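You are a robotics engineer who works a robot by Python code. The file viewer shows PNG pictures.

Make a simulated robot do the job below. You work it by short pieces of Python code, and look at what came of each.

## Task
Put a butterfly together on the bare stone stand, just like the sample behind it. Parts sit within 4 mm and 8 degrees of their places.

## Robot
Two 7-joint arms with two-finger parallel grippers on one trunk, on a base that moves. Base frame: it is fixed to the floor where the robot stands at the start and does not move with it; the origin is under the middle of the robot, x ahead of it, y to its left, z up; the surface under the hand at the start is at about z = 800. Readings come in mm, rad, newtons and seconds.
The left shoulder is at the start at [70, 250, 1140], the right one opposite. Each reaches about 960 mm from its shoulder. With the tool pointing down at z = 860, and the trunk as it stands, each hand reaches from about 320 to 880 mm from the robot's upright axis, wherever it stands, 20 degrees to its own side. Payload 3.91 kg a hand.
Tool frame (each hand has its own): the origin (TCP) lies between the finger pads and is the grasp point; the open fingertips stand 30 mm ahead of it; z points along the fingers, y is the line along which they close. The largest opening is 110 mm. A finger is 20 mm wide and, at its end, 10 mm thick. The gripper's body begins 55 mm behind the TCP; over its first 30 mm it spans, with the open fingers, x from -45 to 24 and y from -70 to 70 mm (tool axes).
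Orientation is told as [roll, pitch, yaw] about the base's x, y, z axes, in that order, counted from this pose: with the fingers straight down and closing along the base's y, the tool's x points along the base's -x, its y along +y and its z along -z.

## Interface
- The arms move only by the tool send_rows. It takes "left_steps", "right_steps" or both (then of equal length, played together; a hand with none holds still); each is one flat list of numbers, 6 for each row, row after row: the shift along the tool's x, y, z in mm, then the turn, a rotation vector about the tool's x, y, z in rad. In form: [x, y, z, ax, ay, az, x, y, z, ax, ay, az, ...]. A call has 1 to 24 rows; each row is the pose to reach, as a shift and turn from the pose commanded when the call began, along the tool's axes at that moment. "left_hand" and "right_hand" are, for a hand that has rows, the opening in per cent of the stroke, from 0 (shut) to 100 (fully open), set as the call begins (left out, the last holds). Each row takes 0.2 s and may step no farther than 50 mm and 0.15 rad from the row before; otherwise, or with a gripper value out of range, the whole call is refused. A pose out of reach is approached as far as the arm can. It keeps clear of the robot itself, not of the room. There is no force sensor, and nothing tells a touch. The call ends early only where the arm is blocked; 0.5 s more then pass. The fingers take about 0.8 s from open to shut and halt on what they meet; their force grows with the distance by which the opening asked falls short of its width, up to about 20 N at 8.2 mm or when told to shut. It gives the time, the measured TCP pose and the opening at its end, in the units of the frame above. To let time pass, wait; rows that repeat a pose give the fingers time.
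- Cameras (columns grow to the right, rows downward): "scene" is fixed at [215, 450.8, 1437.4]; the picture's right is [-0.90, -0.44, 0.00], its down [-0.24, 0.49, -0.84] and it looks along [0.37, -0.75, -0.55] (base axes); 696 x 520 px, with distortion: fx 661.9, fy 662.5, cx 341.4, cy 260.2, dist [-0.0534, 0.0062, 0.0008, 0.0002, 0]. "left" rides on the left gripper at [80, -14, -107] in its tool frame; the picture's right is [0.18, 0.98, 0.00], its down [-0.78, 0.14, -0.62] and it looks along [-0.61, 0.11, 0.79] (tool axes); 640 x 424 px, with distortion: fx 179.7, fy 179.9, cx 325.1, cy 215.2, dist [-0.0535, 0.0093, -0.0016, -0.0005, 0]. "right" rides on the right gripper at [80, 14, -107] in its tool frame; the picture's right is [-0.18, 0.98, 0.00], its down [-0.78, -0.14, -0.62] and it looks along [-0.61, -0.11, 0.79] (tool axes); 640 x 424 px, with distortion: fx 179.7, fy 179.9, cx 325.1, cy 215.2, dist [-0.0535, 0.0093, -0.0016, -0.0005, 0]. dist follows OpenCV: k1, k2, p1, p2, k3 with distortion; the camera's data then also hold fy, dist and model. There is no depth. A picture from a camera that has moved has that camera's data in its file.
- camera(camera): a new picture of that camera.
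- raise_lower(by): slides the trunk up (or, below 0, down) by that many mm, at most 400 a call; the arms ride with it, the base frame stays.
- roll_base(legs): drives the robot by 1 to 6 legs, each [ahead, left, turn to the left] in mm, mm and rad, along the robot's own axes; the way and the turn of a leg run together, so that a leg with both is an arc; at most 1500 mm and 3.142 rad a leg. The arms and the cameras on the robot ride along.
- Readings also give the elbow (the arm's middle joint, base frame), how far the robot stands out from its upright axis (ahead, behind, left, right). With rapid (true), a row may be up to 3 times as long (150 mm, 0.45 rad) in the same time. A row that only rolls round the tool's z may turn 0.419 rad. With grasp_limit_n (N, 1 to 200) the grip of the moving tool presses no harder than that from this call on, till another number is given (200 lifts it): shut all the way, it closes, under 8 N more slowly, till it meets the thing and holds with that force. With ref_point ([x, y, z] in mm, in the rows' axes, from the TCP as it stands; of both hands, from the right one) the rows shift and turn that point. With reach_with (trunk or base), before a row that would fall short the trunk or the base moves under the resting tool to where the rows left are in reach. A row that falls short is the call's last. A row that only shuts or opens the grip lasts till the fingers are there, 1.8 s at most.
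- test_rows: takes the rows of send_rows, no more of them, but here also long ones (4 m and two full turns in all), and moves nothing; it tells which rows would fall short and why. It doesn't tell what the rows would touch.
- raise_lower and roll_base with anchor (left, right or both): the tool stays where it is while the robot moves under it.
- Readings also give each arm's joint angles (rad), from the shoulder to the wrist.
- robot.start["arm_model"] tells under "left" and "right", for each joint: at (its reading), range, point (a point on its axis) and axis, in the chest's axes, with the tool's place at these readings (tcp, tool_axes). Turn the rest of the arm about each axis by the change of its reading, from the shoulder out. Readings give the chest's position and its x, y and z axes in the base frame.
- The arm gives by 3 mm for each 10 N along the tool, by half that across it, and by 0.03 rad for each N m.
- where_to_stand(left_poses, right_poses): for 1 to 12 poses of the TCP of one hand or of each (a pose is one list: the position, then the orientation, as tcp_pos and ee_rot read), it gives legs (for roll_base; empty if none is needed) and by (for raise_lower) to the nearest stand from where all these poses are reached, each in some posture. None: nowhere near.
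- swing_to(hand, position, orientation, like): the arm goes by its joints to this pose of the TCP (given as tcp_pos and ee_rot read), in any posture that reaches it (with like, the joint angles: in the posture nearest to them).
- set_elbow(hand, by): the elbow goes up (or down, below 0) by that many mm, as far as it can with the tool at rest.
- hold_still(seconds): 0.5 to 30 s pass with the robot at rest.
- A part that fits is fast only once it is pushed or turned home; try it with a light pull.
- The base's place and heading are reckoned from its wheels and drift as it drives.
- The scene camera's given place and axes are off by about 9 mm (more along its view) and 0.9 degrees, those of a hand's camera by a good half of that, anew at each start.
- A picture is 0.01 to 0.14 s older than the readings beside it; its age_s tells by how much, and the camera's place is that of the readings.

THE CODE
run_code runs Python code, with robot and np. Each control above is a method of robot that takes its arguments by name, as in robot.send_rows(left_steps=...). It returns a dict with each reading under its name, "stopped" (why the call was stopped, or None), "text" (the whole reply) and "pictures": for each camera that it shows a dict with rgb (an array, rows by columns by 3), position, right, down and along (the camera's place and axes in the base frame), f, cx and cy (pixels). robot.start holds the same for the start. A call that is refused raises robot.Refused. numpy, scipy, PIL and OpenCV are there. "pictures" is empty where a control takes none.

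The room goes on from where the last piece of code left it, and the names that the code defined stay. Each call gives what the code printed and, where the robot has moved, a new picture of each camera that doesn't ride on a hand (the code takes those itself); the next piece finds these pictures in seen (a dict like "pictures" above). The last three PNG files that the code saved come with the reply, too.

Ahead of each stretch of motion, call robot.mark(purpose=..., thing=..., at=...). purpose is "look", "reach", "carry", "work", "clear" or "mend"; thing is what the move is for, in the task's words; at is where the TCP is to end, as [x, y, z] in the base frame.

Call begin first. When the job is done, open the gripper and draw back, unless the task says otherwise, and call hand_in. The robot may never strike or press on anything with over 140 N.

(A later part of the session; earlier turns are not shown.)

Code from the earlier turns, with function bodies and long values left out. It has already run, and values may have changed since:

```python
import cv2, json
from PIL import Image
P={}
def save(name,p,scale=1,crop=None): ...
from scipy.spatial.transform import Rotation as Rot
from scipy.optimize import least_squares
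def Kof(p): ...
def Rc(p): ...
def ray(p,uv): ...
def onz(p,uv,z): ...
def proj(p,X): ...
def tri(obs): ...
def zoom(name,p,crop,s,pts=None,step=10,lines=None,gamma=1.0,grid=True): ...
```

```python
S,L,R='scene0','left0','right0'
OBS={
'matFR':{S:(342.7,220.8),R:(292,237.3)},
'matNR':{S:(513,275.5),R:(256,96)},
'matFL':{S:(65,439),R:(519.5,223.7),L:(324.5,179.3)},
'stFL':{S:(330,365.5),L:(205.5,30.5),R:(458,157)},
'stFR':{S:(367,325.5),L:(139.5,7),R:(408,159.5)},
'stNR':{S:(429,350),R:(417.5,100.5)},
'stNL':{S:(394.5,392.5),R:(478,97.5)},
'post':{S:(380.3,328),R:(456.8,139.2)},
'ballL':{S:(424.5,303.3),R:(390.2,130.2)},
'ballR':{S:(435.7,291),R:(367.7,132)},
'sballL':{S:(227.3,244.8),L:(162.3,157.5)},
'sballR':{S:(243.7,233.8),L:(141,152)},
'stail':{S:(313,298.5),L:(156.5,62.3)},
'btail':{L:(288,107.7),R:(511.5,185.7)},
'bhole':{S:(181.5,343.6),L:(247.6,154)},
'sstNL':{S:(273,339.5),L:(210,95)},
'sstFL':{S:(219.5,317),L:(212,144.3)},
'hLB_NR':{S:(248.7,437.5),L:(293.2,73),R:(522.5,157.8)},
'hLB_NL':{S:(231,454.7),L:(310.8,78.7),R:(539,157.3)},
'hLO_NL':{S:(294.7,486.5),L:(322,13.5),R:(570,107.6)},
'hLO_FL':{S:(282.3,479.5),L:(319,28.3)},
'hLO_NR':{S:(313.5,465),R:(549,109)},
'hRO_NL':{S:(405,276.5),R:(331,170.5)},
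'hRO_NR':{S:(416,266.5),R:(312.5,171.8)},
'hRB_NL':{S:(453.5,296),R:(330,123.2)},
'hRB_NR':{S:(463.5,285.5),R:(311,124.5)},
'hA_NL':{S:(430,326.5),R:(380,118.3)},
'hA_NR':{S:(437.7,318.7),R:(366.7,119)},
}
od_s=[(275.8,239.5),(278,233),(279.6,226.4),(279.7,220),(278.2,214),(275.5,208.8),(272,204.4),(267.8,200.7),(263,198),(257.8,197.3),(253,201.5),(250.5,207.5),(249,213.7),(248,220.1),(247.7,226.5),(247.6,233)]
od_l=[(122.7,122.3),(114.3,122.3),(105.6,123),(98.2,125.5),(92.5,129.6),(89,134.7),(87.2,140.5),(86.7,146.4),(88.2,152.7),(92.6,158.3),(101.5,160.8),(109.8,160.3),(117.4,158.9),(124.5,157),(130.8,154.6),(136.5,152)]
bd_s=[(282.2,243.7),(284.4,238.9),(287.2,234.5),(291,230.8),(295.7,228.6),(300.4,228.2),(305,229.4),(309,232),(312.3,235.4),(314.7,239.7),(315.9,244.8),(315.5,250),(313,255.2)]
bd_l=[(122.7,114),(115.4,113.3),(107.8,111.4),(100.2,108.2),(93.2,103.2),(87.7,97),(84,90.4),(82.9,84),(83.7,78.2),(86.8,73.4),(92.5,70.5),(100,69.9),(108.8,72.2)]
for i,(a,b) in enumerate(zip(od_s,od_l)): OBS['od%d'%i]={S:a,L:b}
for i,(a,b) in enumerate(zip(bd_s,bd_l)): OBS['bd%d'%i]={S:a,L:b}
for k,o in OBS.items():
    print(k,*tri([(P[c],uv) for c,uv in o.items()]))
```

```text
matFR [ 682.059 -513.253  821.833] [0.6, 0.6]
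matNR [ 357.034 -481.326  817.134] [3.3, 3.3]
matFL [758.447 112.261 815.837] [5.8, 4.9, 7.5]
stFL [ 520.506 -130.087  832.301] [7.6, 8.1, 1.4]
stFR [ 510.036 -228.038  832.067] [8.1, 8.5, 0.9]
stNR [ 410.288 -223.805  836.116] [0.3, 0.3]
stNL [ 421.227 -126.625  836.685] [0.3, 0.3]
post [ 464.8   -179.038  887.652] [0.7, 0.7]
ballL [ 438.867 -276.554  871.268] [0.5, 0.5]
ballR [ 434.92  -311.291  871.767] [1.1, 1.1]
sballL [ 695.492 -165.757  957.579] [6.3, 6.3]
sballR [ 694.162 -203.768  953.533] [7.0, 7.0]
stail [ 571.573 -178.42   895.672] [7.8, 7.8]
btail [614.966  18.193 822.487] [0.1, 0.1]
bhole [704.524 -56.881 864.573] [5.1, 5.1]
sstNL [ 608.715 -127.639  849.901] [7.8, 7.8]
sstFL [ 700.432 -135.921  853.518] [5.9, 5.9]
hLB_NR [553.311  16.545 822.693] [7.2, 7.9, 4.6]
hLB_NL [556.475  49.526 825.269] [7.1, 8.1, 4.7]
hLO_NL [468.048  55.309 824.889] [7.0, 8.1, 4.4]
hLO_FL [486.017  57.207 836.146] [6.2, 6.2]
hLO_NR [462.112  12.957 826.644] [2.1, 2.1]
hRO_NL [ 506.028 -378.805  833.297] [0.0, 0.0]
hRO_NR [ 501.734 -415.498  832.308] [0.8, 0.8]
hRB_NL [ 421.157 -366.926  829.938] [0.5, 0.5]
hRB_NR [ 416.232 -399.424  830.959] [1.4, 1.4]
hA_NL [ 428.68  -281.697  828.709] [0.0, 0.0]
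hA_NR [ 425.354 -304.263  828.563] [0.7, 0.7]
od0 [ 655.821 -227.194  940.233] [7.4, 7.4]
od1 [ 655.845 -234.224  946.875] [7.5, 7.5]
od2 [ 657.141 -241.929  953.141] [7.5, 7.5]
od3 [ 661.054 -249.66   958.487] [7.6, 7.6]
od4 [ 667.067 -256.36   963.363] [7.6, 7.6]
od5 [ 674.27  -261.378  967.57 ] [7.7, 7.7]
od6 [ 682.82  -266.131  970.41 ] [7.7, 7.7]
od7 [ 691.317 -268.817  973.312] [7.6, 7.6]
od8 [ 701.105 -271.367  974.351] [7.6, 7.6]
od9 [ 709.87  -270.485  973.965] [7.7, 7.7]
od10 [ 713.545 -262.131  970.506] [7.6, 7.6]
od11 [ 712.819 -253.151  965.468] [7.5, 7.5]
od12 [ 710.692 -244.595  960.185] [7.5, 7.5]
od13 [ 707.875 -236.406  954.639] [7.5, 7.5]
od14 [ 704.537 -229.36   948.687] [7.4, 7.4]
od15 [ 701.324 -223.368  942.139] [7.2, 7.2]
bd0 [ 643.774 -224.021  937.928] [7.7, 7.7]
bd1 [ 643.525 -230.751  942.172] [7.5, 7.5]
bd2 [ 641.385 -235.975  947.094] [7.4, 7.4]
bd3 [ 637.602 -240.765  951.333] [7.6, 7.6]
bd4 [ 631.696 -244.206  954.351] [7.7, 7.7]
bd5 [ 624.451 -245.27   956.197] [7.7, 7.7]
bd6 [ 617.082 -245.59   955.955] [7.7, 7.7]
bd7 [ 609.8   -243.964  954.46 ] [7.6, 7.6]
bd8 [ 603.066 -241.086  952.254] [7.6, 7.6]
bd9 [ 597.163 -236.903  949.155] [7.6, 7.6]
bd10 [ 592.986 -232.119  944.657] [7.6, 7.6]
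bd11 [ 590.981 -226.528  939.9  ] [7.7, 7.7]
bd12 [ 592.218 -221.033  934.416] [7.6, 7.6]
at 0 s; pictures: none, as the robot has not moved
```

```python
R0=np.diag([-1.,1,-1])
def Rtool(e): return Rot.from_euler('xyz',e).as_matrix()@R0
def eul(Rm): return Rot.from_matrix(Rm@R0.T).as_euler('xyz')
st=robot.start
for k,h in (('left0','left'),('right0','right')):
    P[k]['cam']=h; P[k]['tp']=np.array(st[h+'_tcp_pos']); P[k]['tR']=Rtool(st[h+'_ee_rot'])
    print(h,(P[k]['position']-P[k]['tp'])@P[k]['tR'], P[k]['tR'].T@Rc(P[k]))
P['scene0']['cam']='scene'
CAL={c:np.zeros(6) for c in ('scene','left','right')}
def corr(p,c,e=None):
    q=dict(p); Rm=Rc(p)
    pos=np.array(p['position'],float)+Rm@c[:3]; Rn=Rm@Rot.from_rotvec(c[3:]).as_matrix()
    if e is not None:
        dR=Rot.from_rotvec(e[3:]).as_matrix()
        pos=p['tp']+e[:3]+dR@(pos-p['tp']); Rn=dR@Rn
    q['position']=pos; q['right'],q['down'],q['along']=Rn.T; return q
def fproj(p,X):
    X=np.atleast_2d(X); M=np.array([p['right'],p['down'],p['along']]).T
    Xc=(X-p['position'])@M; x=Xc[:,0]/Xc[:,2]; y=Xc[:,1]/Xc[:,2]
    k1,k2,p1,p2,k3=p['dist']; r2=x*x+y*y; f=1+k1*r2+k2*r2*r2
    return np.stack([p['f']*(x*f+2*p1*x*y+p2*(r2+2*x*x))+p['cx'],p['fy']*(y*f+p1*(r2+2*y*y)+2*p2*x*y)+p['cy']],1)
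PE={}
def C(k): return corr(P[k],CAL[P[k]['cam']],PE.get(k))
def BA(OBS,extra=None,verbose=True,sp=0.3,sr=0.0015):
    names=list(OBS); pics=sorted({c for o in OBS.values() for c in o}); hp=[c for c in pics if P[c]['cam']!='scene']
    X0=np.array([tri([(C(c),uv) for c,uv in OBS[n].items()])[0] for n in names])
    x0=np.r_[CAL['scene'],CAL['left'],CAL['right'],np.zeros(6*len(hp)),X0.ravel()]
    idx={c:([i for i,n in enumerate(names) if c in OBS[n]],np.array([OBS[n][c][:2] for n in names if c in OBS[n]])) for c in pics}
    sig=np.r_[[4,4,7],[.009]*3,[2.5,2.5,4],[.0055]*3,[2.5,2.5,4],[.0055]*3,np.tile([sp]*3+[sr]*3,len(hp))]
    n0=len(sig)
    def unp(x):
        cal={'scene':x[:6],'left':x[6:12],'right':x[12:18]}; pe={c:x[18+6*i:24+6*i] for i,c in enumerate(hp)}
        return cal,pe,x[n0:].reshape(-1,3)
    def f(x):
        cal,pe,X=unp(x); r=[x[:n0]/sig]
        for c in pics:
            d=(fproj(corr(P[c],cal[P[c]['cam']],pe.get(c)),X[idx[c][0]])-idx[c][1])/0.4
            nr=np.linalg.norm(d,axis=1,keepdims=True)+1e-9
            r.append((d*np.sqrt(2*4*(np.sqrt(1+nr**2/4)-1))/nr).ravel())
        if extra: r.append(np.array(extra(dict(zip(names,X)),cal),float))
        return np.concatenate(r)
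    s=least_squares(f,x0,x_scale='jac')
    cal,pe,X=unp(s.x); CAL.update(cal); PE.update(pe)
    cov=np.linalg.inv(s.jac.T@s.jac); sd=np.sqrt(np.diag(cov))
    print('cost',s.cost,cal,'sd',sd[:18])
    if verbose:
      for i,n in enumerate(names):
        print(n,X[i].round(1),sd[n0+3*i:n0+3*i+3].round(1),{c:np.round(fproj(C(c),X[i])[0]-uv,1).tolist() for c,uv in OBS[n].items()})
    return dict(zip(names,X))
def ex(X,cal):
    z=[X[k][2] for k in ('matFR','matNR','matFL')]; r=list((z-np.mean(z))/0.3)
    z=[X[k][2] for k in ('stFL','stFR','stNR','stNL')]; r+=list((z-np.mean(z))/0.3)
    z=[X[k][2] for k in X if k[0]=='h']; r+=list((z-np.mean(z))/0.5)
    r+=[(X['ballL'][2]-X['ballR'][2])/.3,(X['sballL'][2]-X['sballR'][2])/.3]
    return r
W=BA(OBS,ex)
```

```text
left [  81.519  -12.706 -106.244] [[ 0.178 -0.776 -0.606]
 [ 0.984  0.14   0.109]
 [ 0.    -0.615  0.788]]
right [  78.715   13.4   -107.443] [[-0.177 -0.775 -0.606]
 [ 0.984 -0.14  -0.109]
 [-0.    -0.616  0.788]]
cost 29.976896933248714 {'scene': array([ 0.589,  5.238, -4.004, -0.001, -0.006, -0.004]), 'left': array([-2.183,  0.397, -1.237,  0.006, -0.005, -0.009]), 'right': array([ 0.925,  0.748, -1.13 ,  0.   , -0.004,  0.005])} sd [2.769 2.77  4.47  0.002 0.003 0.003 2.091 2.015 2.642 0.004 0.004 0.003 2.371 2.028 2.774 0.004 0.003 0.003]
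matFR [ 693.9 -520.   808.6] [3.7 3.9 3.9] {'scene0': [0.1, -0.1], 'right0': [0.2, 0.1]}
matNR [ 359.  -482.9  808.7] [2.7 3.4 3.9] {'scene0': [-0.3, -0.1], 'right0': [-0.1, -0.3]}
matFL [762.8 113.5 808.7] [3.5 2.6 3.9] {'scene0': [-0.2, -0.1], 'right0': [-0.2, -0.4], 'left0': [0.0, -0.2]}
stFL [ 521.4 -130.7  831. ] [2.5 2.  3.5] {'scene0': [-0.7, -0.5], 'left0': [0.1, -0.2], 'right0': [-0.2, -0.8]}
stFR [ 511.3 -228.9  831.1] [2.5 2.1 3.5] {'scene0': [-0.3, 0.1], 'left0': [0.2, -0.3], 'right0': [-0.5, -0.0]}
stNR [ 412.5 -219.7  830.8] [2.4 2.1 3.5] {'scene0': [0.0, -0.4], 'right0': [0.3, -0.1]}
stNL [ 423.4 -121.4  831.1] [2.3 1.9 3.5] {'scene0': [-0.2, 0.1], 'right0': [-0.2, -0.2]}
post [ 467.9 -174.3  882.1] [2.3 2.  3.3] {'scene0': [-0.0, -0.0], 'right0': [-0.0, -0.0]}
ballL [ 441.9 -273.6  864.4] [2.4 2.2 3.4] {'scene0': [-0.1, -0.0], 'right0': [-0.0, -0.1]}
ballR [ 438.1 -309.2  864.4] [2.4 2.3 3.4] {'scene0': [-0.3, -0.2], 'right0': [-0.1, -0.4]}
sballL [ 710.2 -183.9  938.6] [3.4 3.  3.7] {'scene0': [0.3, -0.2], 'left0': [0.2, 0.1]}
sballR [ 706.1 -219.4  938.6] [3.4 3.2 3.7] {'scene0': [0.1, -0.1], 'left0': [0.1, 0.1]}
stail [ 575.7 -186.9  886. ] [2.6 2.6 3.7] {'scene0': [-0.2, 0.2], 'left0': [-0.2, -0.1]}
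btail [613.1  12.  828.9] [2.7 2.2 3.8] {'left0': [-0.1, 0.1], 'right0': [0.1, -0.2]}
bhole [719.2 -69.8 839.3] [3.5 2.6 4.2] {'scene0': [0.1, -0.0], 'left0': [0.1, 0.2]}
sstNL [ 615.2 -139.   833.3] [2.9 2.6 4.1] {'scene0': [-0.4, 0.2], 'left0': [-0.5, -0.3]}
sstFL [ 715.  -152.7  829. ] [3.6 3.  4.4] {'scene0': [0.3, -0.1], 'left0': [0.3, 0.3]}
hLB_NR [554.5  16.8 821.3] [2.5 2.1 3.6] {'scene0': [0.2, -0.4], 'left0': [0.2, -0.2], 'right0': [0.6, 0.7]}
hLB_NL [557.8  49.6 822. ] [2.5 2.2 3.6] {'scene0': [0.1, 0.2], 'left0': [-0.1, 0.0], 'right0': [0.0, 0.3]}
hLO_NL [468.5  55.2 822.3] [2.4 2.2 3.6] {'scene0': [0.4, 0.3], 'left0': [-0.2, 0.4], 'right0': [-0.0, 0.1]}
hLO_FL [486.3  53.1 822.1] [2.4 2.2 3.6] {'scene0': [-0.1, 0.2], 'left0': [-0.3, -0.0]}
hLO_NR [464.5  19.3 822. ] [2.4 2.1 3.6] {'scene0': [0.1, 0.1], 'right0': [-0.0, 0.2]}
hRO_NL [ 511.8 -379.9  822.2] [2.7 2.8 3.7] {'scene0': [0.1, 0.6], 'right0': [-0.3, 0.3]}
hRO_NR [ 507.2 -417.1  821.9] [2.8 3.  3.7] {'scene0': [-0.0, -0.0], 'right0': [0.0, -0.0]}
hRB_NL [ 424.2 -366.   821.9] [2.6 2.6 3.6] {'scene0': [0.5, 0.1], 'right0': [0.2, 0.5]}
hRB_NR [ 419.3 -399.7  822. ] [2.6 2.8 3.7] {'scene0': [0.1, 0.1], 'right0': [0.0, 0.1]}
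hA_NL [ 431.5 -278.8  821.8] [2.4 2.3 3.6] {'scene0': [0.3, 0.0], 'right0': [0.2, 0.3]}
hA_NR [ 428.1 -301.8  821.7] [2.5 2.3 3.6] {'scene0': [0.1, -0.2], 'right0': [0.2, -0.0]}
od0 [ 662.5 -236.6  931.4] [3.1 3.5 3.8] {'scene0': [0.1, -0.1], 'left0': [0.1, 0.0]}
od1 [ 662.  -242.6  939.2] [3.1 3.5 3.7] {'scene0': [0.0, -0.0], 'left0': [0.0, 0.0]}
od2 [ 662.7 -249.   946.7] [3.1 3.6 3.7] {'scene0': [0.0, -0.0], 'left0': [0.0, 0.0]}
od3 [ 666.3 -255.7  953. ] [3.2 3.7 3.7] {'scene0': [0.0, -0.0], 'left0': [0.0, -0.0]}
od4 [ 672.  -261.5  958.7] [3.2 3.9 3.7] {'scene0': [-0.0, 0.0], 'left0': [-0.0, 0.0]}
od5 [ 679.1 -266.   963.4] [3.3 4.  3.7] {'scene0': [-0.0, 0.1], 'left0': [-0.0, 0.0]}
od6 [ 687.6 -270.4  966.5] [3.4 4.2 3.8] {'scene0': [-0.0, 0.1], 'left0': [-0.1, 0.0]}
od7 [ 696.  -272.7  969.7] [3.5 4.4 3.8] {'scene0': [0.0, -0.0], 'left0': [0.0, -0.0]}
od8 [ 706.1 -275.6  970.5] [3.7 4.6 3.9] {'scene0': [0.0, -0.0], 'left0': [0.0, -0.0]}
od9 [ 715.9 -276.3  968.9] [3.9 4.9 4.1] {'scene0': [-0.0, 0.1], 'left0': [-0.0, 0.0]}
od10 [ 721.3 -270.7  963.2] [4.  4.9 4.2] {'scene0': [-0.0, 0.0], 'left0': [-0.0, -0.0]}
od11 [ 722.  -264.1  956.2] [3.9 4.8 4.2] {'scene0': [0.1, -0.1], 'left0': [0.1, 0.0]}
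od12 [ 721.1 -257.5  949. ] [3.9 4.6 4.2] {'scene0': [0.0, -0.0], 'left0': [0.0, 0.0]}
od13 [ 719.1 -250.7  942. ] [3.9 4.4 4.2] {'scene0': [-0.0, 0.0], 'left0': [-0.0, -0.0]}
od14 [ 716.2 -244.6  934.9] [3.8 4.2 4.2] {'scene0': [-0.0, 0.0], 'left0': [-0.0, -0.0]}
od15 [ 713.1 -238.9  927.6] [3.7 4.1 4.2] {'scene0': [0.1, -0.1], 'left0': [0.1, 0.0]}
bd0 [ 650.  -233.   929.3] [3.  3.3 3.7] {'scene0': [-0.1, 0.1], 'left0': [-0.1, -0.0]}
bd1 [ 649.2 -238.7  934.7] [3.  3.4 3.7] {'scene0': [0.0, -0.0], 'left0': [0.0, 0.0]}
bd2 [ 646.5 -242.8  940.8] [3.  3.4 3.7] {'scene0': [0.1, -0.1], 'left0': [0.1, 0.0]}
bd3 [ 642.3 -246.7  945.9] [3.  3.4 3.6] {'scene0': [0.0, -0.0], 'left0': [0.0, 0.0]}
bd4 [ 636.  -249.4  949.6] [2.9 3.3 3.6] {'scene0': [-0.1, 0.1], 'left0': [-0.1, 0.0]}
bd5 [ 628.4 -249.8  952. ] [2.9 3.3 3.5] {'scene0': [-0.1, 0.1], 'left0': [-0.1, 0.0]}
bd6 [ 620.7 -249.7  952.2] [2.8 3.2 3.5] {'scene0': [-0.0, 0.1], 'left0': [-0.0, 0.0]}
bd7 [ 613.3 -248.   950.8] [2.8 3.1 3.5] {'scene0': [-0.0, 0.0], 'left0': [-0.0, 0.0]}
bd8 [ 606.5 -245.2  948.5] [2.7 3.  3.4] {'scene0': [-0.0, 0.0], 'left0': [-0.0, 0.0]}
bd9 [ 600.6 -241.3  945.2] [2.7 3.  3.4] {'scene0': [-0.0, 0.0], 'left0': [-0.0, 0.0]}
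bd10 [ 596.5 -237.   940.2] [2.7 2.9 3.5] {'scene0': [-0.0, 0.0], 'left0': [-0.0, 0.0]}
bd11 [ 594.6 -232.   934.7] [2.7 2.9 3.5] {'scene0': [-0.1, 0.1], 'left0': [-0.1, 0.0]}
bd12 [ 596.  -227.1  928.6] [2.7 2.9 3.5] {'scene0': [-0.0, 0.0], 'left0': [-0.0, -0.0]}
at 0 s; pictures: none, as the robot has not moved
```

```python
for i in range(3):
    r=robot.camera(camera='left')
    print({k:v for k,v in r.items() if k not in('pictures','text')}, r['pictures']['left']['position'], np.abs(r['pictures']['left']['rgb'].astype(int)-P['left0']['rgb']).mean())
print(r['text'])
pts=np.array([W[k] for k in W if k[:2] in('od','bd')])
m=pts.mean(0);u,s,vt=np.linalg.svd(pts-m);print(vt[2],s, np.degrees(np.arccos(abs(vt[2][2]))), np.degrees(np.arctan2(-vt[2][0],vt[2][1])))
print(robot.start['text'])
import inspect
print([m for m in dir(robot) if not m.startswith('_')])
```

```text
{'stopped': None, 'taken': ''} [ 554.5   82.2 1235.8] 7.624382124606918
{'stopped': None, 'taken': ''} [ 554.5   82.2 1235.8] 6.43589082154088
{'stopped': None, 'taken': ''} [ 554.5   82.2 1235.8] 9.134877407625787
taken
[-0.08  -0.748 -0.659] [238.012  81.938   2.099] 48.80092513469689 173.8809093985466
clock: 0.0
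left_tcp_pos: [635.9, 95.2, 1129.5]
left_ee_rot: [0.002, 0.001, 0.001]
left_gripper_width: 109.9
left_joint angles: [1.613, 0.372, -1.143, 1.424, 1.541, -2.012, 1.056]
left_elbow: [447.7, 379.7, 1163.8]
right_tcp_pos: [436.8, -377.4, 1059.2]
right_ee_rot: [0.0, 0.002, 0.0]
right_gripper_width: 110.0
right_joint angles: [1.127, 1.234, -0.716, 2.157, -1.449, 2.009, -2.255]
right_elbow: [204.8, -623.1, 1095.1]
trunk travel left (down, up): [-575.0, 365.0]
robot x, y, heading: [0.2, -0.3, -0.001]
stands out: [691.0, 290.0, 461.0, 708.0]
chest position: [4.9, -0.9, 1139.8]
chest axes: [[1.0, 0.0, -0.0038], [0.0, 1.0, 0.0012], [0.0038, -0.0012, 1.0]]
['Refused', 'start']
at 0 s; pictures: none, as the robot has not moved
```

```python
def shot(cam,n=6):
    ims=[]
    for i in range(n):
        p=robot.camera(camera=cam)['pictures'][cam]; ims.append(p['rgb'].astype(np.float32))
    q=dict(p); q['rgb']=np.clip(np.mean(ims,0)+.5,0,255).astype(np.uint8); q['cam']=cam
    q['_m']=[float(i.mean()) for i in ims]
    return q
a=shot('scene',8); print(a['_m']); P['scene0']['rgb']=a['rgb']
for c in('left','right'):
    a=shot(c,8); print(a['_m']); P[c+'0']['rgb']=a['rgb']
def box(x,y,z):
    c=np.array([[a,b,d] for a in x for b in y for d in z],float)
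    return [c[[i,j]] for i in range(8) for j in range(i) if bin(i^j).count('1')==1]
def dens(L,n=8): return np.concatenate([np.linspace(L[i],L[i+1],n) for i in range(len(L)-1)])
G=box((-45,24),(-70,70),(-85,-55))+box((-10,10),(55,65),(-55,30))+box((-10,10),(-65,-55),(-55,30))
ln=lambda k,h:[fproj(C(k),dens(g)@P[h]['tR'].T+P[h]['tp']) for g in G]
zoom('a.png',P['scene0'],(400,0,600,200),6,lines=ln('scene0','right0'),gamma=.6)
zoom('b.png',P['scene0'],(0,0,220,310),4,lines=ln('scene0','left0'),gamma=.6)
zoom('c.png',P['left0'],(60,140,560,424),3,lines=ln('left0','left0'),gamma=.6,step=20)
```

```text
[99.2344741821289, 99.22976684570312, 99.23446655273438, 99.23178100585938, 99.2330093383789, 99.23399353027344, 99.23517608642578, 99.23465728759766]
[116.89006805419922, 110.72246551513672, 105.9049301147461, 122.87300872802734, 115.95518493652344, 103.71988677978516, 111.04144287109375, 120.7467269897461]
[102.5145034790039, 93.26770782470703, 93.32749938964844, 96.84767150878906, 101.5430908203125, 106.51647186279297, 108.20153045654297, 104.03376770019531]
at 0 s; pictures: a.png, b.png, c.png
```

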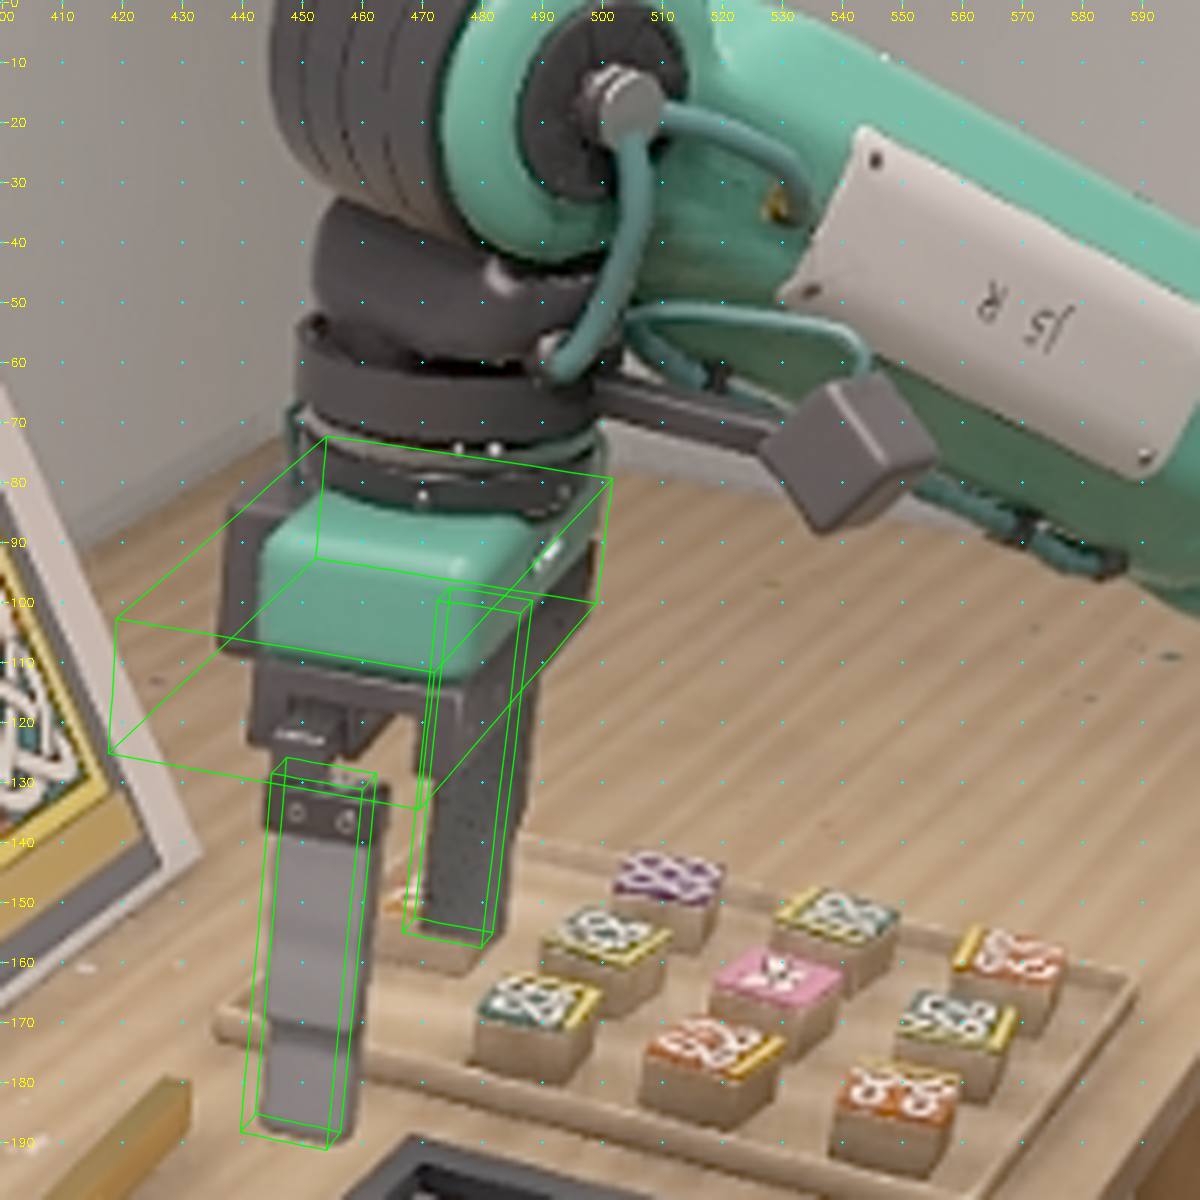

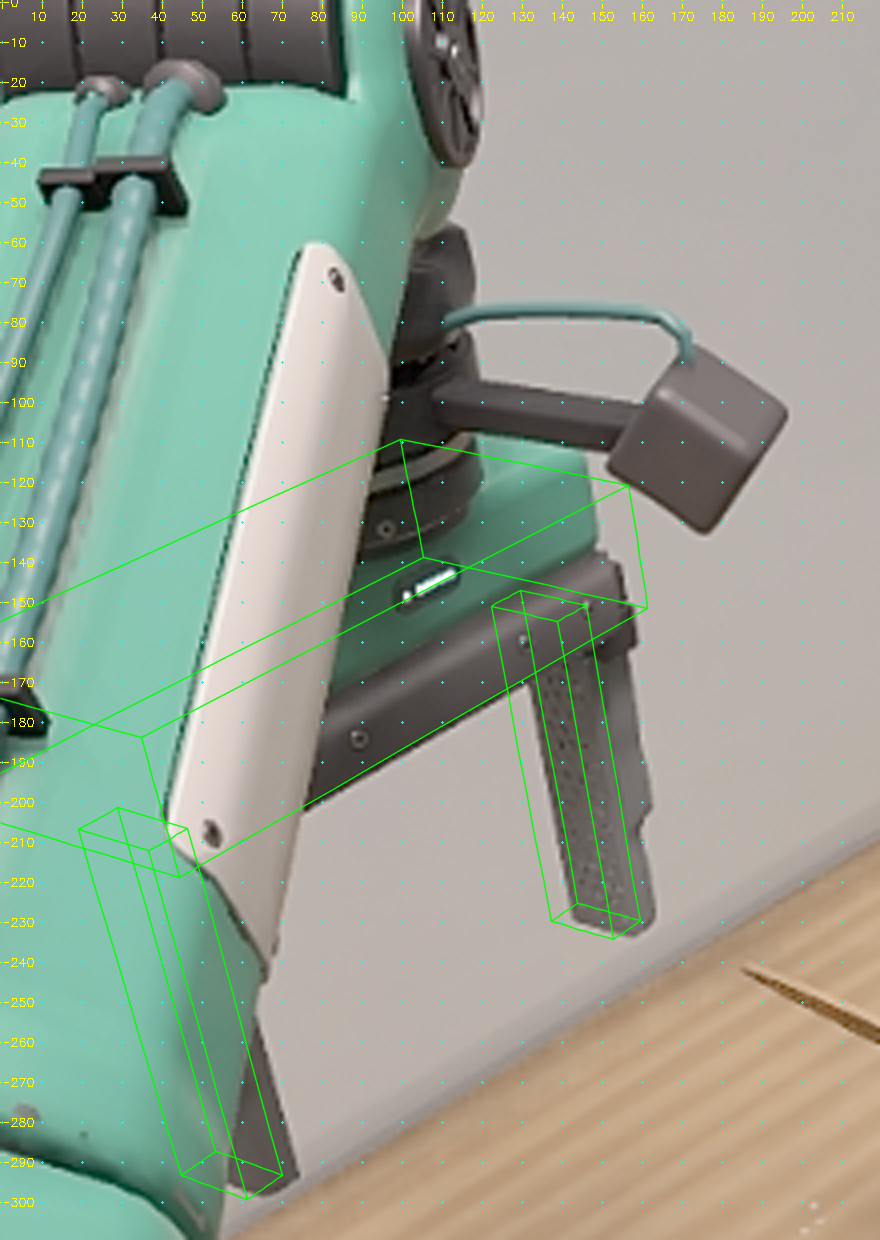

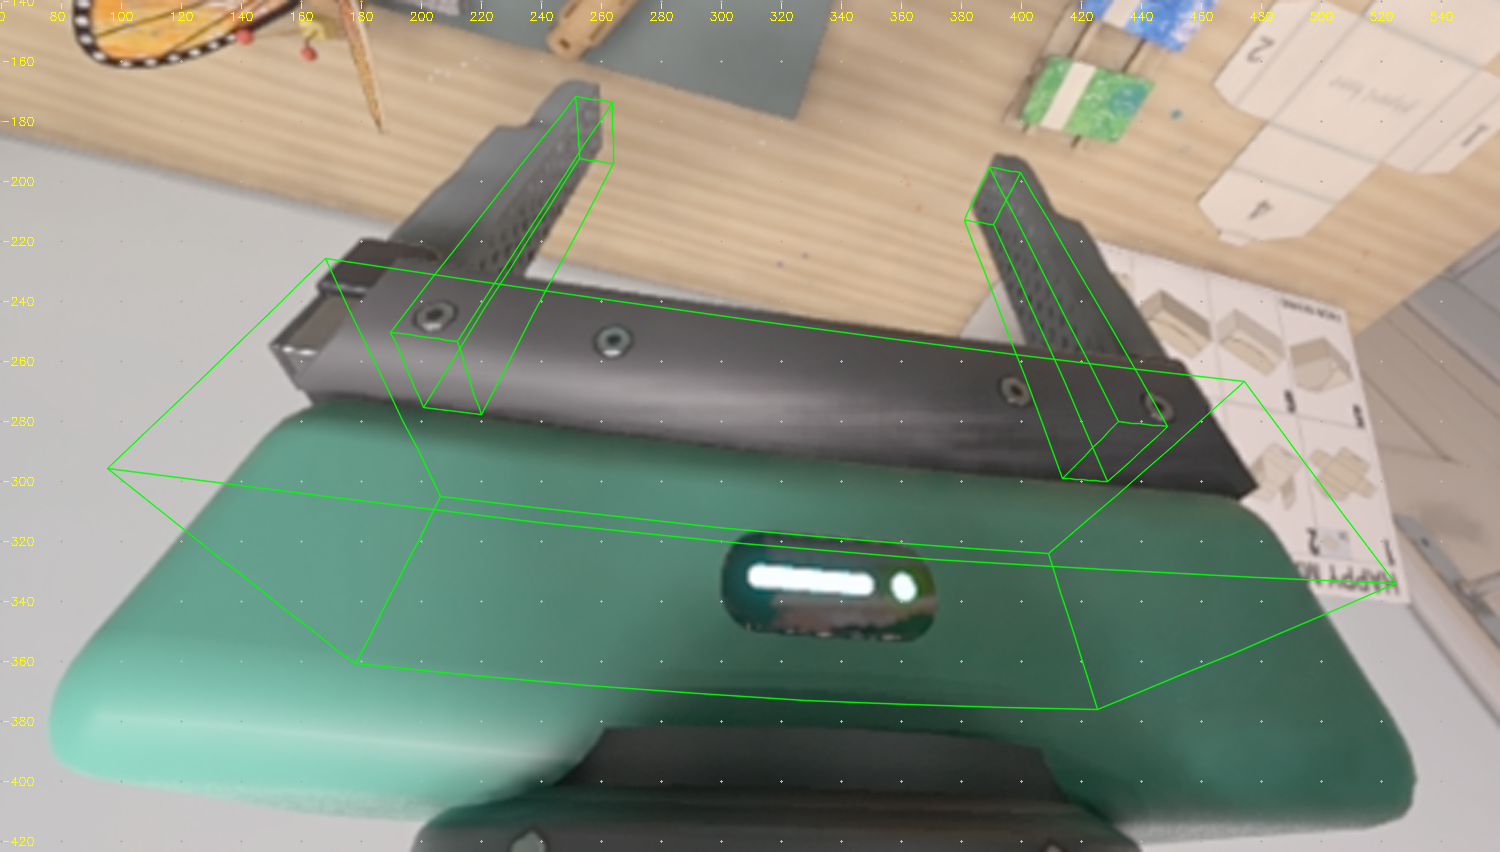

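```python
def multi(name,items,s,cols=2,**kw):
    ims=[]
    for it in items:
        p,crop=it[:2]; k2=dict(kw); k2.update(it[2] if len(it)>2 else {})
        zoom('/tmp/_t.png',p,crop,k2.pop('s',s),**k2); ims.append(np.array(Image.open('/tmp/_t.png')))
    h=max(i.shape[0] for i in ims); w=max(i.shape[1] for i in ims)
    rows=-(-len(ims)//cols); out=np.zeros((rows*h,cols*w,3),np.uint8)
    for n,i in enumerate(ims): out[n//cols*h:n//cols*h+i.shape[0],n%cols*w:n%cols*w+i.shape[1]]=i
    Image.fromarray(out).save(name)
multi('a.png',[(P['left0'],(210,160,270,240)),(P['left0'],(375,180,435,260)),(P['right0'],(215,180,275,260)),(P['right0'],(380,160,440,240))],9,gamma=.6)
multi('b.png',[(P['left0'],(140,210,290,290)),(P['left0'],(290,240,490,360)),(P['right0'],(165,240,365,360)),(P['right0'],(360,210,500,290))],4,gamma=.6)
multi('c.png',[(P['scene0'],(435,120,495,195)),(P['scene0'],(120,140,175,240))],10,gamma=.7)
```

```text
at 0 s; pictures: b.png, _t.png, c.png
```

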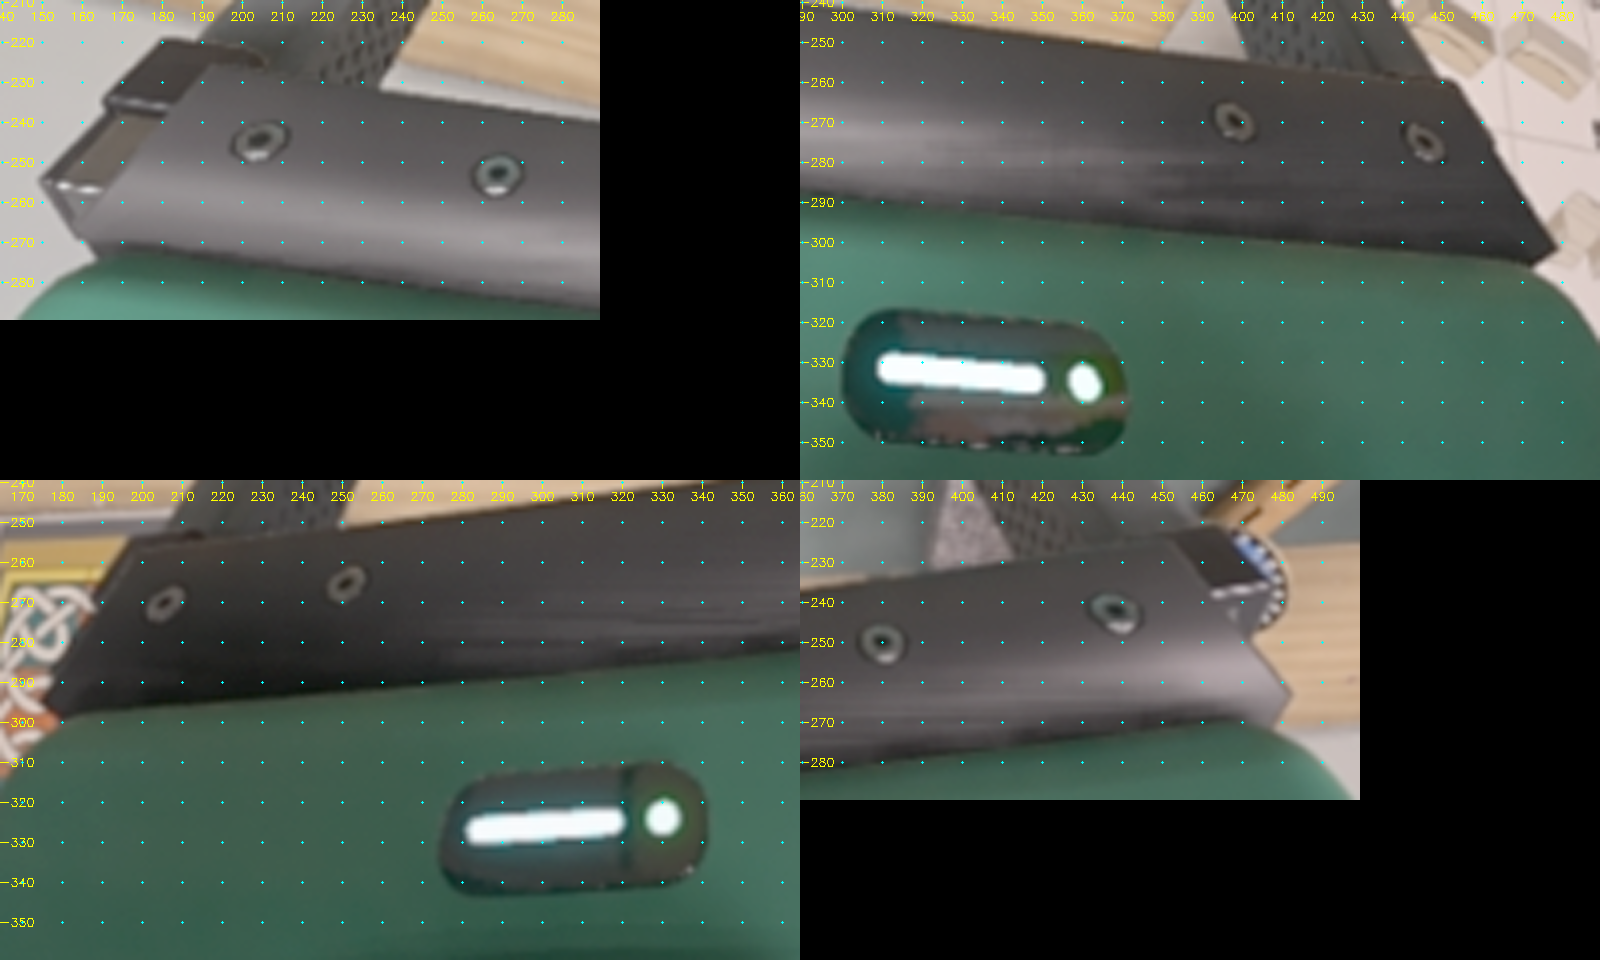

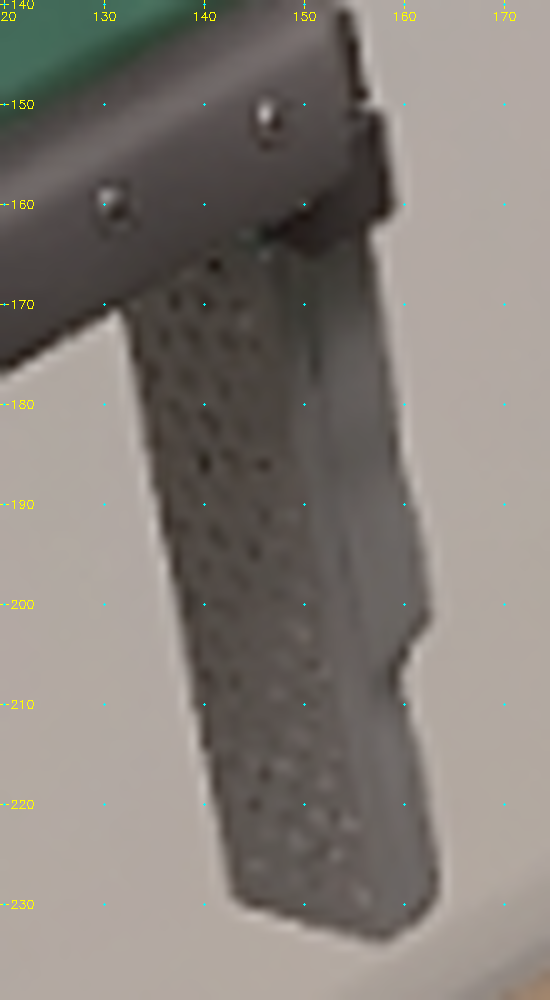

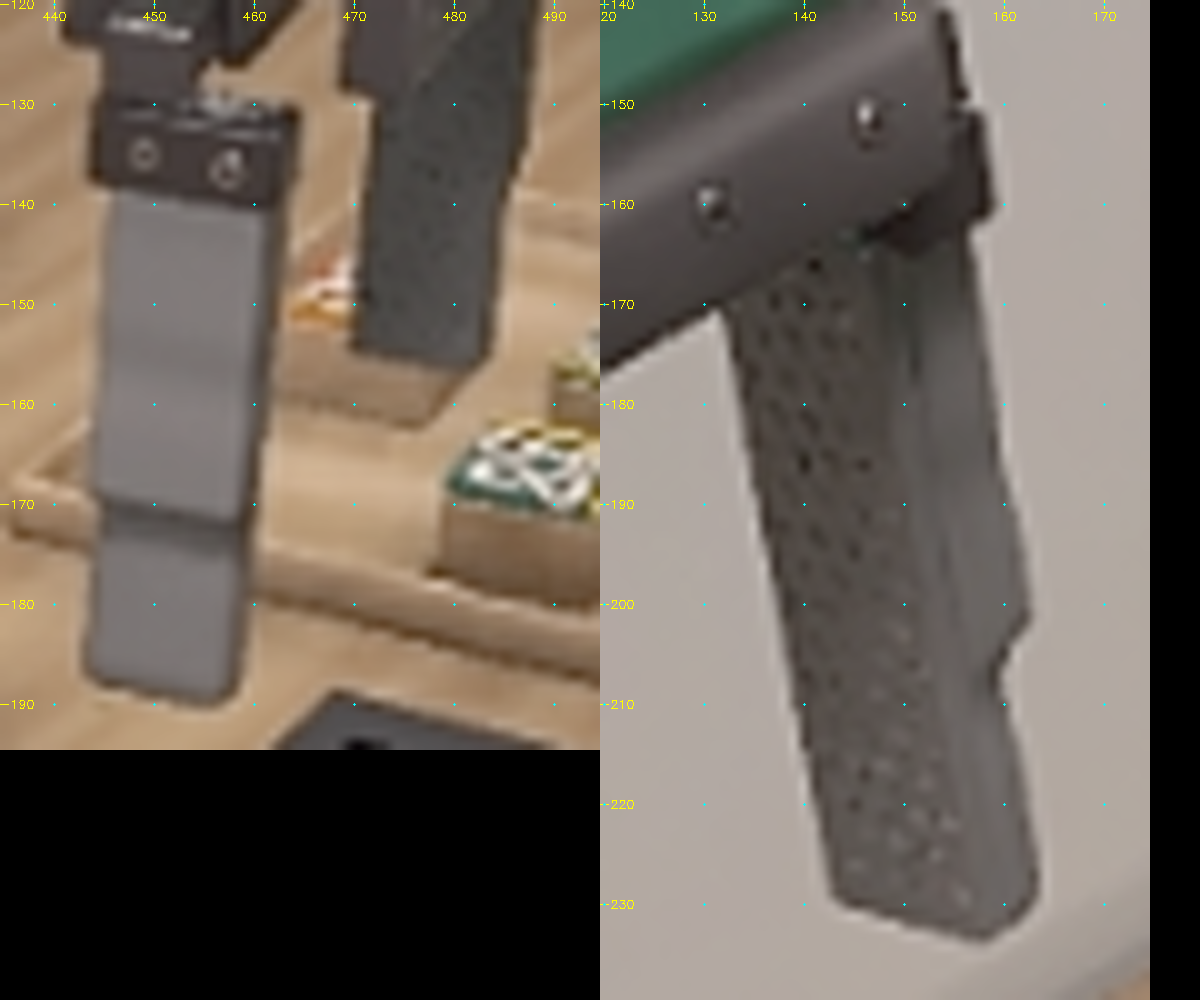

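```python
def zimg(p,crop,s,pts=None,step=10,lines=None,gamma=1.0,grid=True):
    im=p['rgb'] if isinstance(p,dict) else p
    x0,y0,x1,y1=[int(v) for v in crop]
    x0=max(x0,0);y0=max(y0,0);x1=min(x1,im.shape[1]);y1=min(y1,im.shape[0])
    im=im[y0:y1,x0:x1]
    if gamma!=1: im=(255*(im/255.)**gamma).astype(np.uint8)
    im=cv2.resize(im,None,fx=s,fy=s,interpolation=cv2.INTER_CUBIC).copy()
    f=lambda u,v:(int(round((u-x0+.5)*s-.5)),int(round((v-y0+.5)*s-.5)))
    if grid:
      U=range(-(-x0//step)*step,x1,step);V=range(-(-y0//step)*step,y1,step)
      for u in U:
        a=f(u,y0)[0]; cv2.line(im,(a,0),(a,8),(255,255,0),1); cv2.putText(im,str(u),(a-12,20),0,0.4,(255,255,0),1)
      for v in V:
        a=f(x0,v)[1]; cv2.line(im,(0,a),(8,a),(255,255,0),1); cv2.putText(im,str(v),(10,a+4),0,0.4,(255,255,0),1)
      for u in U:
        for v in V: cv2.circle(im,f(u,v),1,(0,255,255),-1)
    if pts is not None:
        for q in pts: cv2.drawMarker(im,f(*q),(255,0,255),cv2.MARKER_CROSS,9,1)
    if lines is not None:
        for L_ in lines:
            cv2.polylines(im,[np.array([f(*q) for q in L_],np.int32)],False,(0,255,0),1,cv2.LINE_AA)
    return im
def zoom(name,*a,**k): Image.fromarray(zimg(*a,**k)).save(name)
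def multi(name,items,s,cols=2,**kw):
    ims=[]
    for it in items:
        p,crop=it[:2]; k2=dict(kw); k2.update(it[2] if len(it)>2 else {})
        ims.append(zimg(p,crop,k2.pop('s',s),**k2))
    h=max(i.shape[0] for i in ims); w=max(i.shape[1] for i in ims)
    rows=-(-len(ims)//cols); out=np.zeros((rows*h,cols*w,3),np.uint8)
    for n,i in enumerate(ims): out[n//cols*h:n//cols*h+i.shape[0],n%cols*w:n%cols*w+i.shape[1]]=i
    Image.fromarray(out).save(name)
multi('a.png',[(P['left0'],(215,160,270,215)),(P['left0'],(375,180,430,235)),(P['right0'],(220,180,275,235)),(P['right0'],(380,160,435,215))],12,gamma=.6)
```

```text
at 0 s; pictures: a.png
```

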